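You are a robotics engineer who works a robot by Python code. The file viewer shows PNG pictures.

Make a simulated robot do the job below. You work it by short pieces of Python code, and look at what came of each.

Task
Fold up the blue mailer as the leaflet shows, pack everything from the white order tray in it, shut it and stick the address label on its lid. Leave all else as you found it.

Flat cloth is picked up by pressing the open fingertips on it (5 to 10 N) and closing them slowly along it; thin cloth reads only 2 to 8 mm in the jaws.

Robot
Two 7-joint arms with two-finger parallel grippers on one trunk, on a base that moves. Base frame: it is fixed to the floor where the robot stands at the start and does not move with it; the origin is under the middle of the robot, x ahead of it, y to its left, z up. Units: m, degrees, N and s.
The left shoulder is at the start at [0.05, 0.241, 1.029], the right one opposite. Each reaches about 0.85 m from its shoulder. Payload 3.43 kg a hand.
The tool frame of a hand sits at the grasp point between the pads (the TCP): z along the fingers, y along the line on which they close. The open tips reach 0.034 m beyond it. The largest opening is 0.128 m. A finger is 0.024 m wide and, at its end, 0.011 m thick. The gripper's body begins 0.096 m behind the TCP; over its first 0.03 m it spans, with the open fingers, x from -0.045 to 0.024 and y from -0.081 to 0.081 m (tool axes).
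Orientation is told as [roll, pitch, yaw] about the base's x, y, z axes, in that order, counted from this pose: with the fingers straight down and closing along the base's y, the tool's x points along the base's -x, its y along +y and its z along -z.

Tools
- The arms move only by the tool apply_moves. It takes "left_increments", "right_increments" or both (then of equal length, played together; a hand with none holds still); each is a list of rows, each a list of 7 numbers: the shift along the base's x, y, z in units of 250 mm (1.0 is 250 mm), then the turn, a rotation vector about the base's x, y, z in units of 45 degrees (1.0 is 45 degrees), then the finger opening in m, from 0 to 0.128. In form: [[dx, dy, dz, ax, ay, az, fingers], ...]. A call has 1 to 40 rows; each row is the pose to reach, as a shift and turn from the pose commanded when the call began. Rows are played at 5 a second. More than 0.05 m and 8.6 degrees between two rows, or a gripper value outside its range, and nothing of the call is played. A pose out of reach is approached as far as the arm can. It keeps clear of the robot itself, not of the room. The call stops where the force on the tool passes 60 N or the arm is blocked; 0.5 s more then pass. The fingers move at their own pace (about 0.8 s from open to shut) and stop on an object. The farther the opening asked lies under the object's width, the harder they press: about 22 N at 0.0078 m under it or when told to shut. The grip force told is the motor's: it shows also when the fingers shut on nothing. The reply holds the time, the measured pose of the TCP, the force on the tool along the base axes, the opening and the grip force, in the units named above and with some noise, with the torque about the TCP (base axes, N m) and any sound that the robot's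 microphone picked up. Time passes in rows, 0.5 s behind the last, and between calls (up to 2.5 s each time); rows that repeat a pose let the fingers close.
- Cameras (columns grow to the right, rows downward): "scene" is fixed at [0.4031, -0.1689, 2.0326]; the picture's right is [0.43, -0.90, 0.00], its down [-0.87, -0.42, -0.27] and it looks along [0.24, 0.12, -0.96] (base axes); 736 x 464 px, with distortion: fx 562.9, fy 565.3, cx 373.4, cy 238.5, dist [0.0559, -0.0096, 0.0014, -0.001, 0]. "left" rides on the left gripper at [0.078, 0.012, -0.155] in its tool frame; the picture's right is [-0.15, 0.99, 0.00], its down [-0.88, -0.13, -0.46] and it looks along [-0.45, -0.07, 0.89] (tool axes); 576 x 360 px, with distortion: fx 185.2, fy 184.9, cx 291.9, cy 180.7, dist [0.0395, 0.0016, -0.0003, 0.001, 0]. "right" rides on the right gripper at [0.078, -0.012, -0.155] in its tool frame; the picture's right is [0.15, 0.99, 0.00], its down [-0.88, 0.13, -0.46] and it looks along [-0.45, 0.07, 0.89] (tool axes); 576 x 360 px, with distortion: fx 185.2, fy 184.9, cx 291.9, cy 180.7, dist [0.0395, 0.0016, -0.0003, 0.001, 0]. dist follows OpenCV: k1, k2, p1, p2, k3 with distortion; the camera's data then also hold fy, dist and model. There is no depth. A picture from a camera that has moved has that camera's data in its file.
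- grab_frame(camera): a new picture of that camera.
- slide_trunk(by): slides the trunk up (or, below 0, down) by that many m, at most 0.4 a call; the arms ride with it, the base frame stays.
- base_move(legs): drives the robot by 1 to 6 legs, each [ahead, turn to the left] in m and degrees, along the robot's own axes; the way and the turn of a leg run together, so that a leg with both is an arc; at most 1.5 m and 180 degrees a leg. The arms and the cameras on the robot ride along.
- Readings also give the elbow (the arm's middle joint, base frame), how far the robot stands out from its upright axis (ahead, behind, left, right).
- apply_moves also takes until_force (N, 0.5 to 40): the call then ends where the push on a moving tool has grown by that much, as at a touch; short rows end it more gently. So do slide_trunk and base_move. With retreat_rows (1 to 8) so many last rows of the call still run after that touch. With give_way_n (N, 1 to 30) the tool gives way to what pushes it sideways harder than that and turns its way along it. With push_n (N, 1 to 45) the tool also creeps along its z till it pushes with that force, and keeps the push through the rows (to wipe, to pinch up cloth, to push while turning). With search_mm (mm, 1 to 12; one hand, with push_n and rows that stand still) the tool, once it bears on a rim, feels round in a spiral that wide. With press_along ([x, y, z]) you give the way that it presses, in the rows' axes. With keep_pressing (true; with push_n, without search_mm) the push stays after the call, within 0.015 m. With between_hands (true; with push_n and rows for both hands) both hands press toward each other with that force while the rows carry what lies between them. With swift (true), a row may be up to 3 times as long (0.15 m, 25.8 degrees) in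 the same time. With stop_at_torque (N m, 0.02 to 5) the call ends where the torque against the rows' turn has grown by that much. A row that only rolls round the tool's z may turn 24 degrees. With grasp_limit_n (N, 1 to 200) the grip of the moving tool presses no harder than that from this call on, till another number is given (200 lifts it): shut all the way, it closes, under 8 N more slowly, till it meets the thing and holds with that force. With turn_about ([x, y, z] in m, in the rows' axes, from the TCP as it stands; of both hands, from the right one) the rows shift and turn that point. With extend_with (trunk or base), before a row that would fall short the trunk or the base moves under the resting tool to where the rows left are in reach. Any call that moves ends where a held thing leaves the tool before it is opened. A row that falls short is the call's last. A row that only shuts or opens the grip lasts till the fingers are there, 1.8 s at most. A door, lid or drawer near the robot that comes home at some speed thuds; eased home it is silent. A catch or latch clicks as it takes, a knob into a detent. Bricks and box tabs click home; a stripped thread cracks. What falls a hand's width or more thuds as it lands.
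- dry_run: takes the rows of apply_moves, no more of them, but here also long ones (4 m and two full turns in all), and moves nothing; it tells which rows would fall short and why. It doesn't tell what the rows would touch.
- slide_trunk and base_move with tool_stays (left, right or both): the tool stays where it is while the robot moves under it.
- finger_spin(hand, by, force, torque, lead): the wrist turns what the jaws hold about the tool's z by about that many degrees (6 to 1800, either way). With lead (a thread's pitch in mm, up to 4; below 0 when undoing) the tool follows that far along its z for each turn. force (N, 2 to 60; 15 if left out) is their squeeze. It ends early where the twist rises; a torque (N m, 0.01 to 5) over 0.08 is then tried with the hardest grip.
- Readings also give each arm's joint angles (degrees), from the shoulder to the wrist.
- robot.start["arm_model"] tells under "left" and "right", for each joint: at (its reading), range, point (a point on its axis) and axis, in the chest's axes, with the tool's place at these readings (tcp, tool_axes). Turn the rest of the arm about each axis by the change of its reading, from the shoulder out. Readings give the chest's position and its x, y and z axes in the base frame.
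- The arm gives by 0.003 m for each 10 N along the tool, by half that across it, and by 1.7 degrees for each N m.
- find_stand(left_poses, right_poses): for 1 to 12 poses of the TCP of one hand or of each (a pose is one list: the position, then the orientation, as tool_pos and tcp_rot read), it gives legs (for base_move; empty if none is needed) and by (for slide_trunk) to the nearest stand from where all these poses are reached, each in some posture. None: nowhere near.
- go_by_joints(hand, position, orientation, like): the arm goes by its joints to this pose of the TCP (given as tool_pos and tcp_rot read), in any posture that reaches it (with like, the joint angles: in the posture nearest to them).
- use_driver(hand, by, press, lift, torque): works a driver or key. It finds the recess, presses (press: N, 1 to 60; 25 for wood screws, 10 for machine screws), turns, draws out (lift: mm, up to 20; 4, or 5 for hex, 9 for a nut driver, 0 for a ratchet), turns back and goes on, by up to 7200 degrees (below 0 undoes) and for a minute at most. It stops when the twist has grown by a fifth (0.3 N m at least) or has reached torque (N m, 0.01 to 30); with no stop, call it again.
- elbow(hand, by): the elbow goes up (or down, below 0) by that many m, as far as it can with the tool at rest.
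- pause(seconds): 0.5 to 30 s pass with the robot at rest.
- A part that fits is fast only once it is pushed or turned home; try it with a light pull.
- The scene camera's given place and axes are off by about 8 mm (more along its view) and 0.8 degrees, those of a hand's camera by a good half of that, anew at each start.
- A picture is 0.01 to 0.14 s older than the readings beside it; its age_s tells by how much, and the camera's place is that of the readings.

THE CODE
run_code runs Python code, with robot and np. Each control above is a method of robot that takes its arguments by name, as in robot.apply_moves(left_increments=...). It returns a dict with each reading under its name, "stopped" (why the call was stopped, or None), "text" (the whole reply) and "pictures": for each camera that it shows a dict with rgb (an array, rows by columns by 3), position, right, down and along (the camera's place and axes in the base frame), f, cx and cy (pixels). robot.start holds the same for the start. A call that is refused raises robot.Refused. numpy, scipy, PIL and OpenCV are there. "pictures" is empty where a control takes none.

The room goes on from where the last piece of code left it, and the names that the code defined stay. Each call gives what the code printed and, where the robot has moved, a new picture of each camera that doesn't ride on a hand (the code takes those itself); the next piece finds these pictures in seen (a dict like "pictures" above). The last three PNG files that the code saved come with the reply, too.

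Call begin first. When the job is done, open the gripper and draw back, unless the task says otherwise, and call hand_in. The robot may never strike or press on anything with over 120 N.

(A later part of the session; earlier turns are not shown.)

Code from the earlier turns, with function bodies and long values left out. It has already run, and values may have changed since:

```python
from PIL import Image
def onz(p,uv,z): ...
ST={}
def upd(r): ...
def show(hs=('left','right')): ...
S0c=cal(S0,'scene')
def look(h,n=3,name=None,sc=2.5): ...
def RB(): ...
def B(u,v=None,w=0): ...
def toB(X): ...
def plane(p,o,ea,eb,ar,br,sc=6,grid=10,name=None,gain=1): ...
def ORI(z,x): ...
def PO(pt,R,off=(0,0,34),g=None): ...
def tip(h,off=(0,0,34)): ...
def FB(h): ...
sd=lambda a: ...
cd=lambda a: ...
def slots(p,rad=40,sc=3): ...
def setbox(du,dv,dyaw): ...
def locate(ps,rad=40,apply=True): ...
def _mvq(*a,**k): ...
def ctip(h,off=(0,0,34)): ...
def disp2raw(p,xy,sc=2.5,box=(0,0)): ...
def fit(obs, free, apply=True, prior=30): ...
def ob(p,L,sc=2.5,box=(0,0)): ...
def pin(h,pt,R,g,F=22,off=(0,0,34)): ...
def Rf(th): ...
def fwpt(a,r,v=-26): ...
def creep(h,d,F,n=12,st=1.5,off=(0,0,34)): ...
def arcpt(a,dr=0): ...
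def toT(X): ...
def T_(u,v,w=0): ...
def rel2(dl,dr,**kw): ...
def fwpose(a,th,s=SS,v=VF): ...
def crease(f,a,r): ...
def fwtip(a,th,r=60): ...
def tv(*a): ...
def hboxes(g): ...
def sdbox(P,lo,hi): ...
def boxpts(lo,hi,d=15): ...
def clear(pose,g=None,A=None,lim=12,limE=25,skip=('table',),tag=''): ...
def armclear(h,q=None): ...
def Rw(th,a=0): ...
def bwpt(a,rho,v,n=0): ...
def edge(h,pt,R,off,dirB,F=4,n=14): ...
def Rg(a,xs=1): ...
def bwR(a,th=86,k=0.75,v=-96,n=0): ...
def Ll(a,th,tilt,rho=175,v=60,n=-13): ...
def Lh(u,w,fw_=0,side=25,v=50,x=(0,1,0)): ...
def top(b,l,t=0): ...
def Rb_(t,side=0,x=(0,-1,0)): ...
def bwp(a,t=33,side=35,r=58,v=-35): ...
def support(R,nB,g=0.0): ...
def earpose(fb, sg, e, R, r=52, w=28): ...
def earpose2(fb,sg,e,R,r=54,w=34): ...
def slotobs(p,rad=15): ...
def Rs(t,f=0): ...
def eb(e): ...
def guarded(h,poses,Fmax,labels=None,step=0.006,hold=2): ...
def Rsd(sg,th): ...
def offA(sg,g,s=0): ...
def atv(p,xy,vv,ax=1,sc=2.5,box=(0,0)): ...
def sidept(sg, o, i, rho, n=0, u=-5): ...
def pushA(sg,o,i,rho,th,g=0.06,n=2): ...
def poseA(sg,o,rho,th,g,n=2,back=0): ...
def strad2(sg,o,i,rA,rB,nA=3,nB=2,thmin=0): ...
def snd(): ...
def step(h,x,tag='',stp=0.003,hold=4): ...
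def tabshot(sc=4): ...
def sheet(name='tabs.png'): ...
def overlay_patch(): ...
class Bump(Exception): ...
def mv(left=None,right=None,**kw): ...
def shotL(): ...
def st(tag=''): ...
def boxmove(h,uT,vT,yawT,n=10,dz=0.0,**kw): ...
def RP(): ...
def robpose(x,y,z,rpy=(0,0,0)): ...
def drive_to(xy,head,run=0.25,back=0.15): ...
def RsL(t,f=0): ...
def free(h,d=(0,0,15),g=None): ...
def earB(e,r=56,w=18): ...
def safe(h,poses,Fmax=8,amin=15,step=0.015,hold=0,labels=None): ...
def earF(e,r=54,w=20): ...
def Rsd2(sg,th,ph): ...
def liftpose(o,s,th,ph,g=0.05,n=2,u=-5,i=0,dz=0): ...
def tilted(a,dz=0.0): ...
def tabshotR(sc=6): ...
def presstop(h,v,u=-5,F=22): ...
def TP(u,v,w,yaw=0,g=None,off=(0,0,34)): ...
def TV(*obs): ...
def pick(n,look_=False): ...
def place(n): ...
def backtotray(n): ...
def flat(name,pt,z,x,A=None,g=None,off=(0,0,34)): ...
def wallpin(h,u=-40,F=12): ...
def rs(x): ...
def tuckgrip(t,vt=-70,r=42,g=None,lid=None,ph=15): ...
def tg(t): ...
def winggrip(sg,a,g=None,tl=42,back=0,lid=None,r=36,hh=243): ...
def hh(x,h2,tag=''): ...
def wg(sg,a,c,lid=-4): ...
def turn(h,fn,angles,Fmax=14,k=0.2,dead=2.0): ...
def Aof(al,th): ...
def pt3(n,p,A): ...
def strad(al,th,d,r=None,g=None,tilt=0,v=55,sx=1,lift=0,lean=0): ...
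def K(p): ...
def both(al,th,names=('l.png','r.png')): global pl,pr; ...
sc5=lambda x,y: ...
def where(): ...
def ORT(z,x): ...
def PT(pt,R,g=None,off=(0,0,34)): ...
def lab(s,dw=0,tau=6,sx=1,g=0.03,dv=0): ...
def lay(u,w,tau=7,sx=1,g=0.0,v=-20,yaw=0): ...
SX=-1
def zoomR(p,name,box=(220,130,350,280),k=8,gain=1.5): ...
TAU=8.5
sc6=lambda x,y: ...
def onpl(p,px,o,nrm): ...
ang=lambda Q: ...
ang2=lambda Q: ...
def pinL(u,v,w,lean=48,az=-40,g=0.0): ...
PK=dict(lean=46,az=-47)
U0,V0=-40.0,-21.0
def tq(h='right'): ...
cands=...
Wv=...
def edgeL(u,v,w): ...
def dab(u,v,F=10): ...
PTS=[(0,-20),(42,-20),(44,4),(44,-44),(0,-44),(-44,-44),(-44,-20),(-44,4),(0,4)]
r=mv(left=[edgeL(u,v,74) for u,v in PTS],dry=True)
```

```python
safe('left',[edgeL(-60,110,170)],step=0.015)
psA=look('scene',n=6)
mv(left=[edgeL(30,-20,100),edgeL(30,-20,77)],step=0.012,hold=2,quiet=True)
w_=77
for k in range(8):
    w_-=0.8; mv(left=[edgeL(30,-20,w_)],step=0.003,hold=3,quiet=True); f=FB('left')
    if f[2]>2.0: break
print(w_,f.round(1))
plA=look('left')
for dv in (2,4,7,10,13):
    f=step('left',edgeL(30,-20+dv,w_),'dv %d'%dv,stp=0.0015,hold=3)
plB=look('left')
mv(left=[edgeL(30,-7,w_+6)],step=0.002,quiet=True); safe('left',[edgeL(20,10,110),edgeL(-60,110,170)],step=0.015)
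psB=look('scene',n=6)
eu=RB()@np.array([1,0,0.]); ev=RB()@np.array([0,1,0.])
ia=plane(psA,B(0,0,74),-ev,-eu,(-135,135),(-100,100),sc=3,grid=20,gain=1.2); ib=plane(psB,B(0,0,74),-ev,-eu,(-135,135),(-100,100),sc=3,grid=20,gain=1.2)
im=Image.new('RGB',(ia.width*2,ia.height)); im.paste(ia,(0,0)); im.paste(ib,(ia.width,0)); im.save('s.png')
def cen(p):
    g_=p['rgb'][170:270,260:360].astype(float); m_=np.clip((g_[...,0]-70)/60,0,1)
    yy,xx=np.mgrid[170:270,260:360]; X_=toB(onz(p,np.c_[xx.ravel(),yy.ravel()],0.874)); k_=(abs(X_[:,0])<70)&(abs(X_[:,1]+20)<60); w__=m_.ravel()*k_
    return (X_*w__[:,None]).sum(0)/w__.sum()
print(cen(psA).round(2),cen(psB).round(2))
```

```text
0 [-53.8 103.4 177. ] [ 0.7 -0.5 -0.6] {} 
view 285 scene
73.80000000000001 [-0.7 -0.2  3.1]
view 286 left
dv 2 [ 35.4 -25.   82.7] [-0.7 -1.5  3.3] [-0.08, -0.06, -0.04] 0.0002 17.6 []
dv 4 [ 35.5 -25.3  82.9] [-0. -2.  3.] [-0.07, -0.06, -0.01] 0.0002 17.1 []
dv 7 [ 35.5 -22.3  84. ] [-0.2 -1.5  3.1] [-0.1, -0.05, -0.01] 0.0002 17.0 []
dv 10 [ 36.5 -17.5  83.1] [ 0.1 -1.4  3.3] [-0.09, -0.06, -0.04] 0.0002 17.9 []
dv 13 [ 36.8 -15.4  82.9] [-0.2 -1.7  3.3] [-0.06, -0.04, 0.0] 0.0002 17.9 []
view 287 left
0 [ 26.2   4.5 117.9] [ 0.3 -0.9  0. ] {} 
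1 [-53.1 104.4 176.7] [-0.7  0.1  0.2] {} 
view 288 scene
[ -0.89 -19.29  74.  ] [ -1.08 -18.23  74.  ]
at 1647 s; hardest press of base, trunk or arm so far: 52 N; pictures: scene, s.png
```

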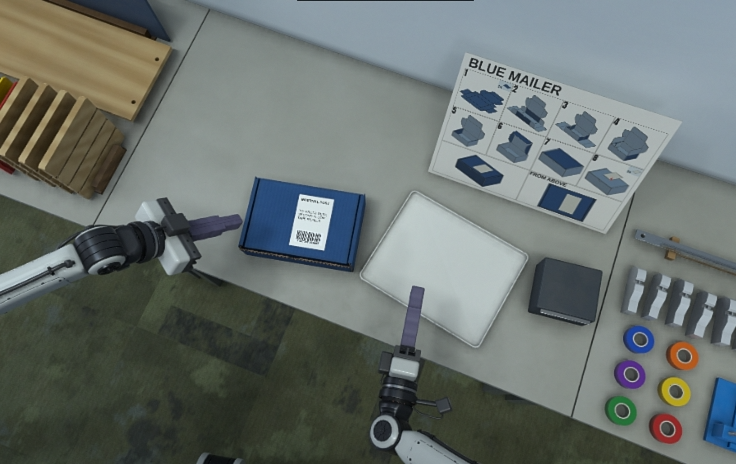

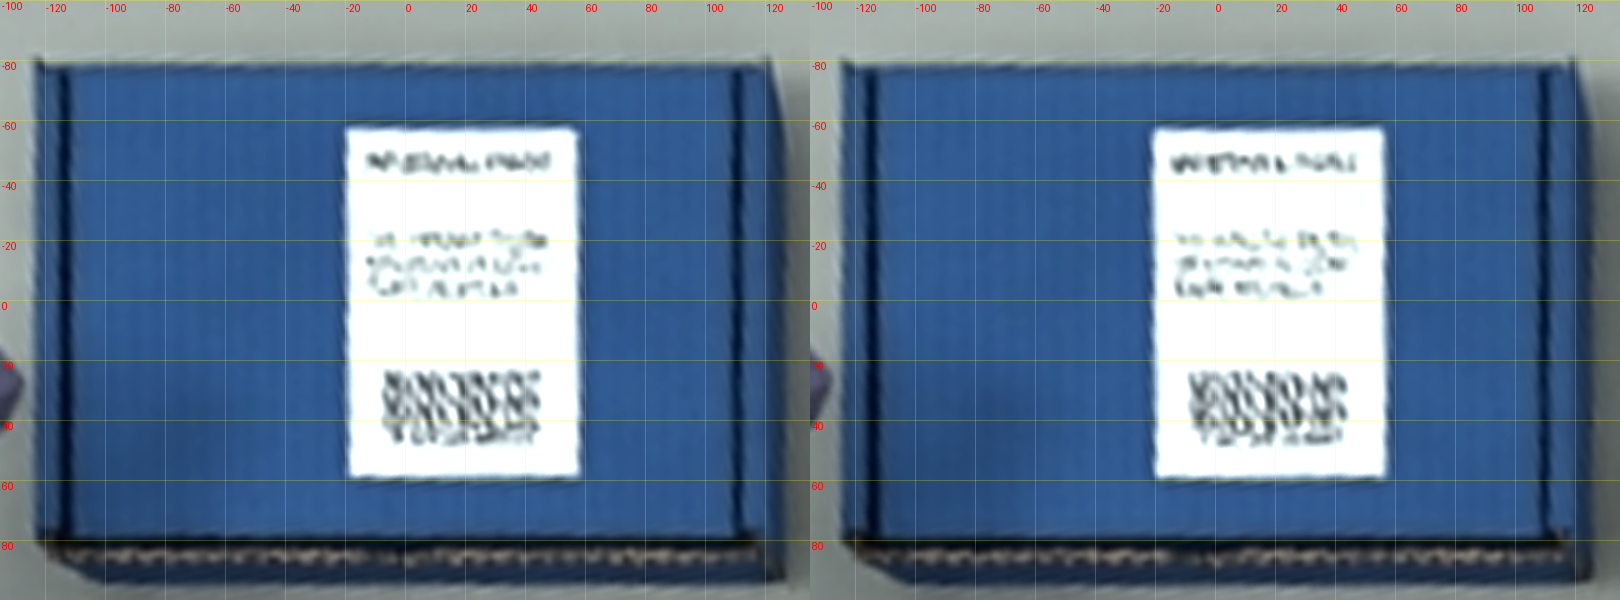

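```python
xl=edgeL(-150,210,230); xl=(xl[0],xl[1],0.08)
xr=lay(-150,215,tau=TAU,sx=SX,v=-400,g=0.08,yaw=-4)
r=mv(left=[xl],right=[xr],dry=True); clear(xl,tag='L'); clear(xr,tag='R'); assert 'every row' in r['text']
safe('left',[xl],step=0.015); safe('right',[xr],step=0.015)
upd(robot.pause(seconds=10))
show(); print(ST['left_elbow'],ST['right_elbow'])
ps=look('scene',n=6)
ia=Image.fromarray(S0c['rgb']); ib=Image.fromarray(ps['rgb'])
im=Image.new('RGB',(736,928)); im.paste(ia,(0,0)); im.paste(ib,(0,464)); im.resize((1104,1392),Image.LANCZOS).save('s.png')
df=np.abs(S0c['rgb'].astype(float)-ps['rgb'].astype(float)).max(2); Image.fromarray(np.clip(df*3,0,255).astype(np.uint8)).resize((1472,928)).save('r.png')
pl=look('left',name='l.png')
```

```text
dry 6 every row is in reach
L {}
R {}
0 [-144.2  203.3  236.6] [0.5 0.2 0.3] {} 
0 [-150.6 -400.1  216.8] [ 0.1 -0.1 -0.8] {} 
L p [0.4541 0.307  1.06  ] rpy [-0.2, -46.0, -30.5] F [-0.9, -0.3, -0.3] T [0.03, 0.01, 0.02] w 0.0797 gf 0.1 J [103, 66, -100, 113, 96, -43, -2]
R p [ 0.607  -0.2923  1.0219] rpy [-81.2, -0.2, 102.4] F [0.1, 1.0, 0.4] T [0.01, -0.02, -0.03] w 0.0795 gf 0.2 J [84, 95, -115, 126, 145, 41, -152]
[0.0381, 0.5273, 1.2234] [0.2013, -0.5416, 1.1895]
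view 289 scene
view 290 left
at 1662 s; hardest press of base, trunk or arm so far: 52 N; pictures: scene, s.png, r.png, l.png
```

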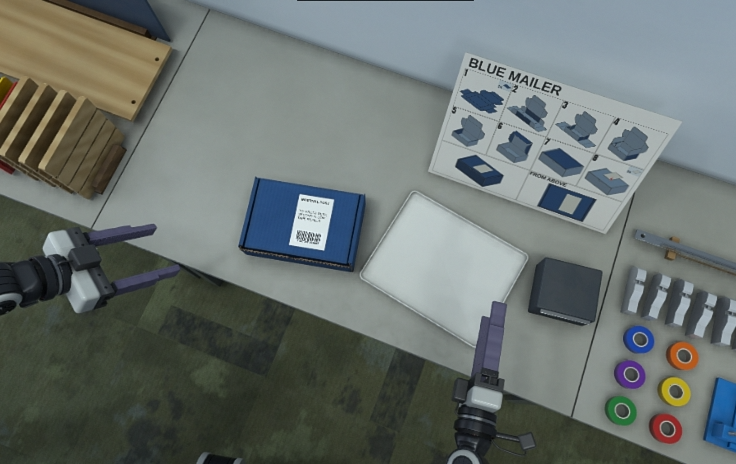

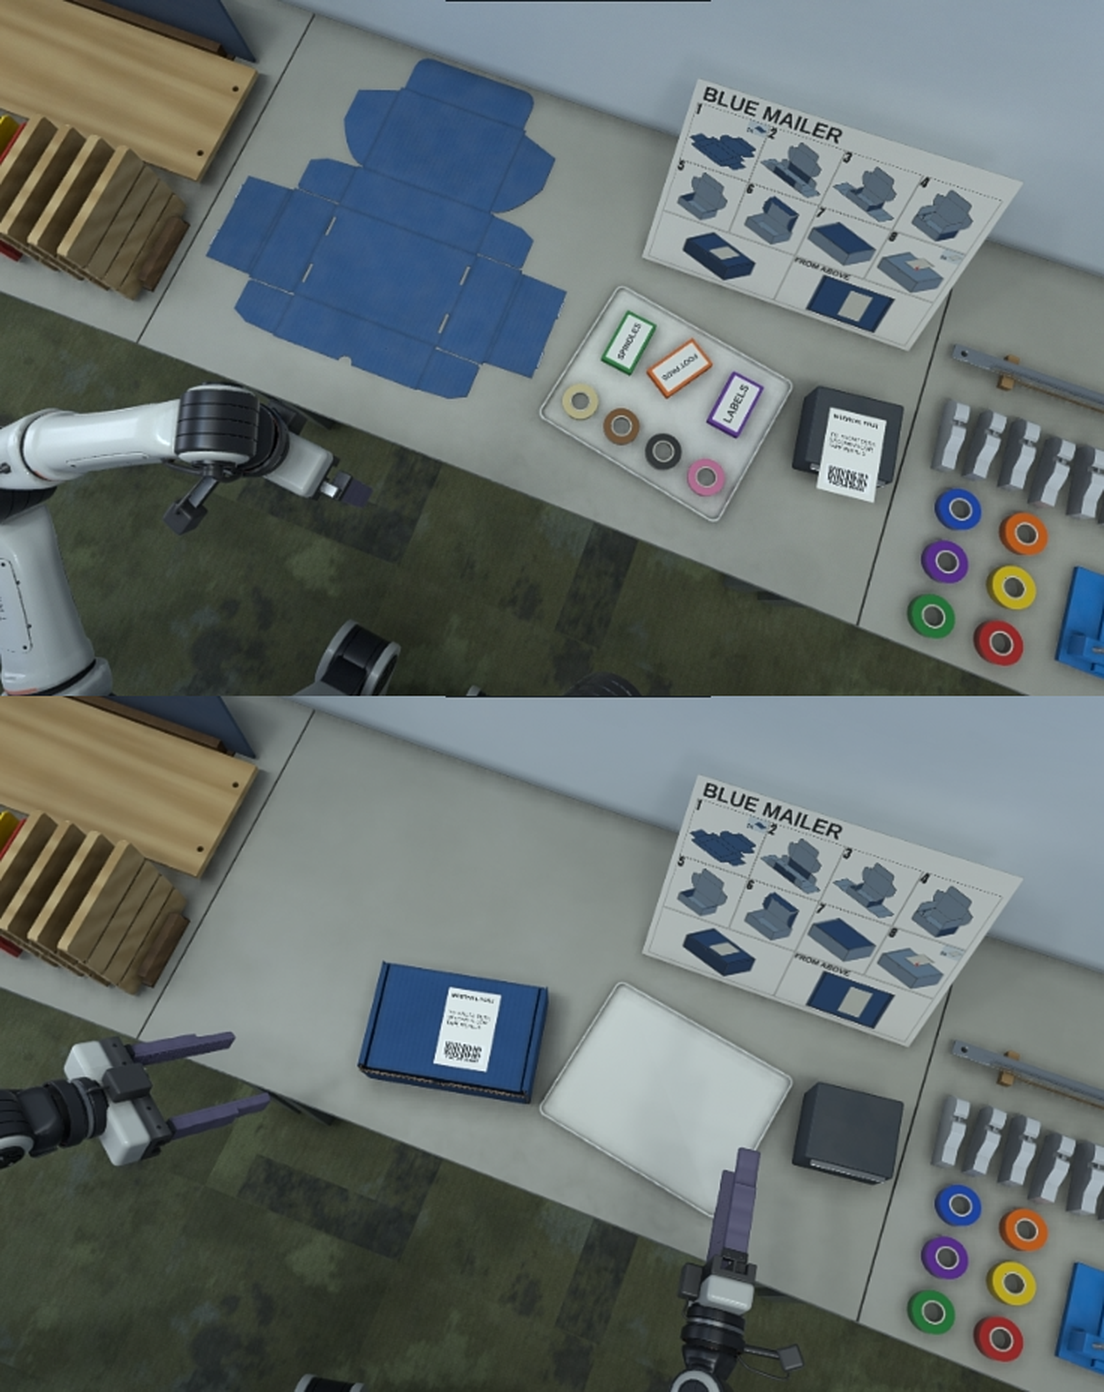

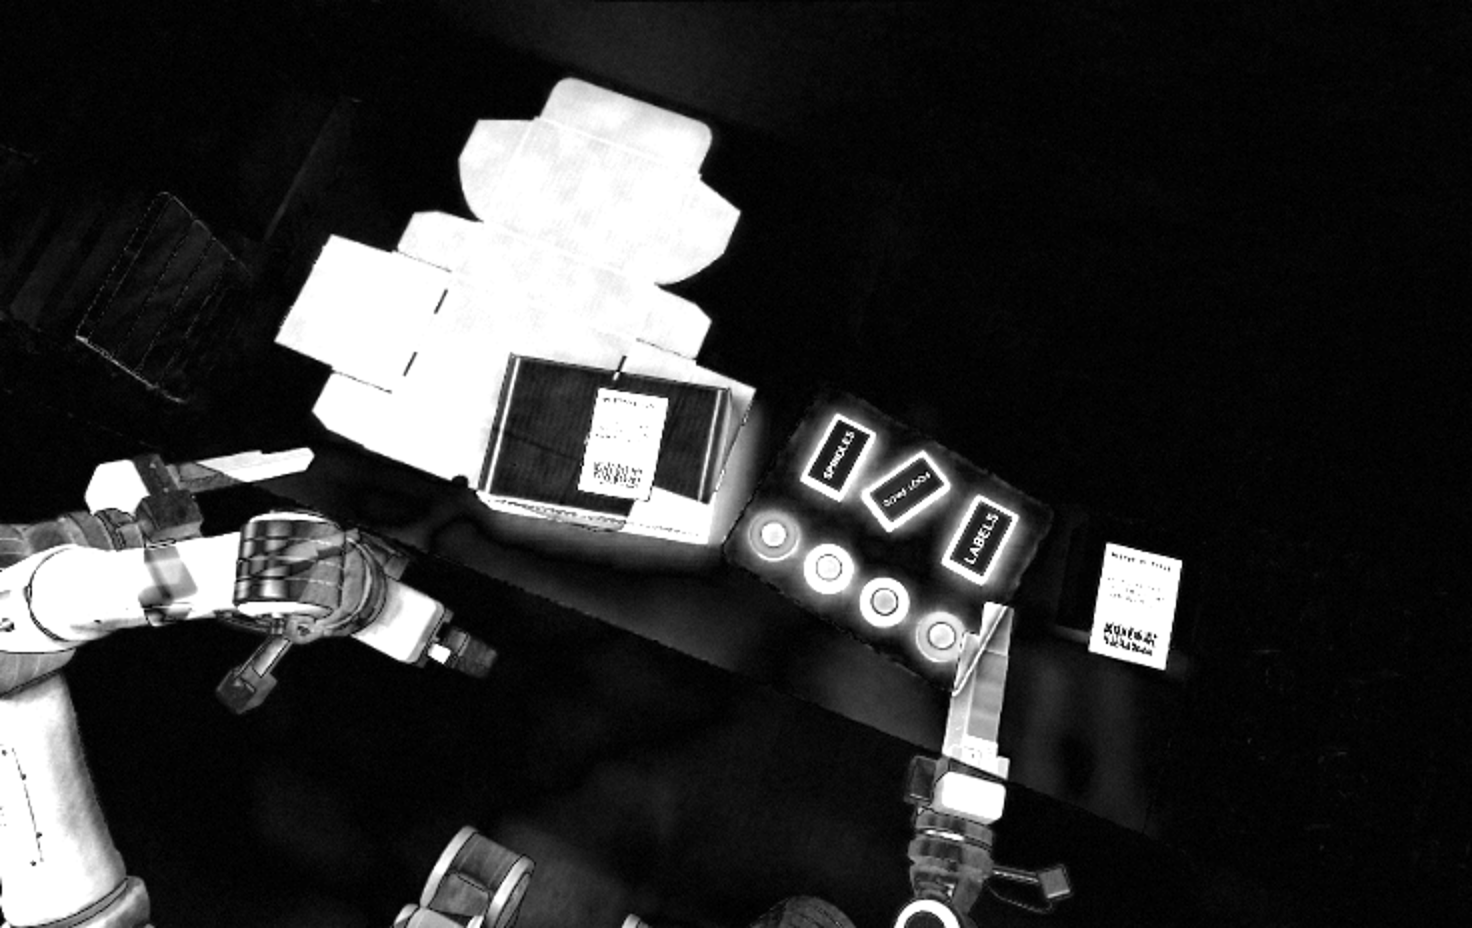

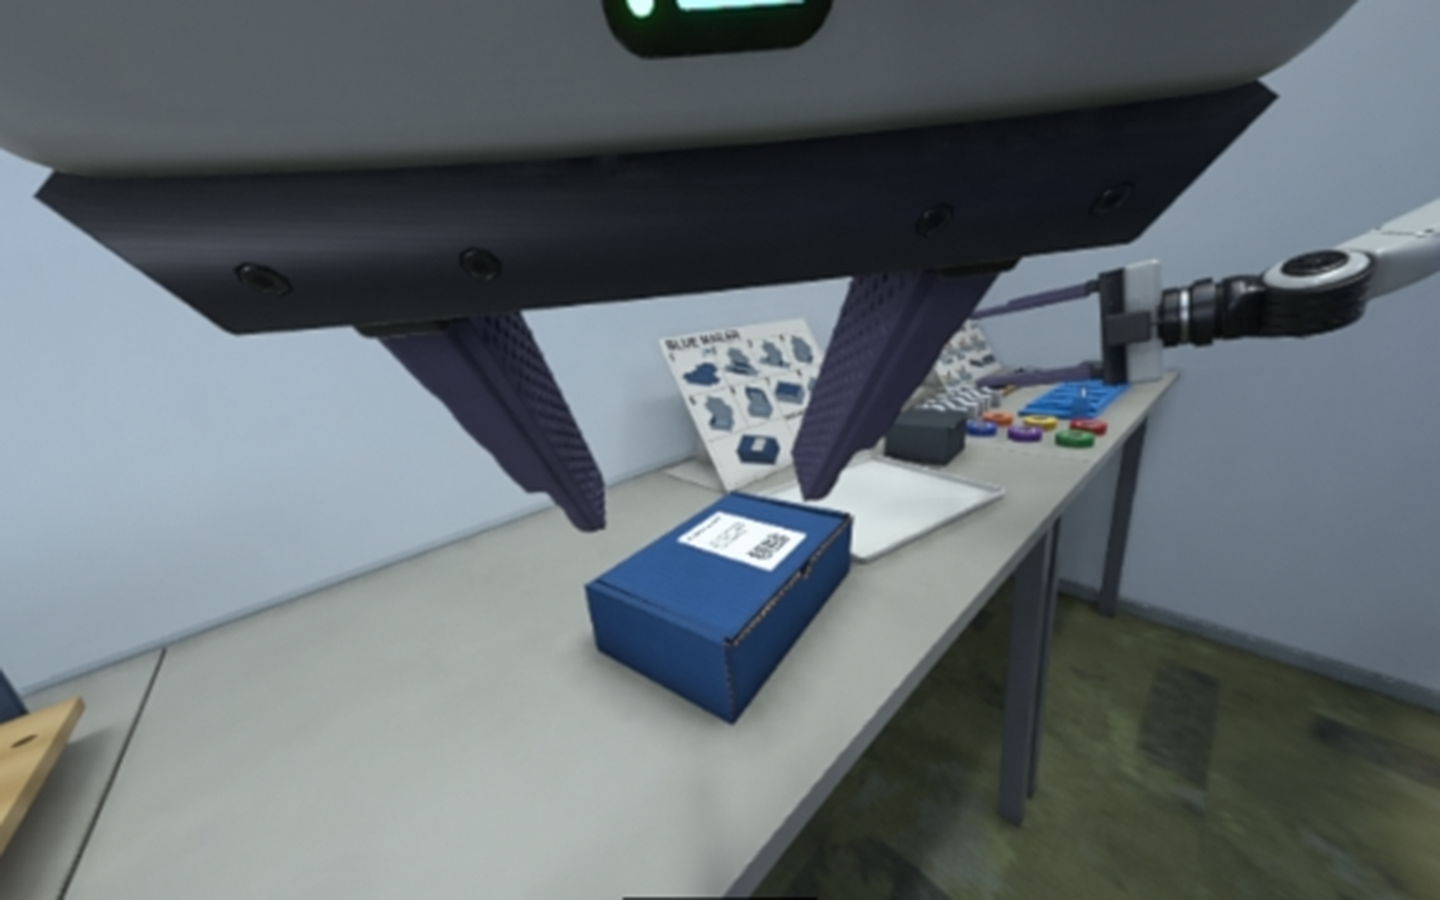

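Request:
hand_in()

```text
Handed in.
```

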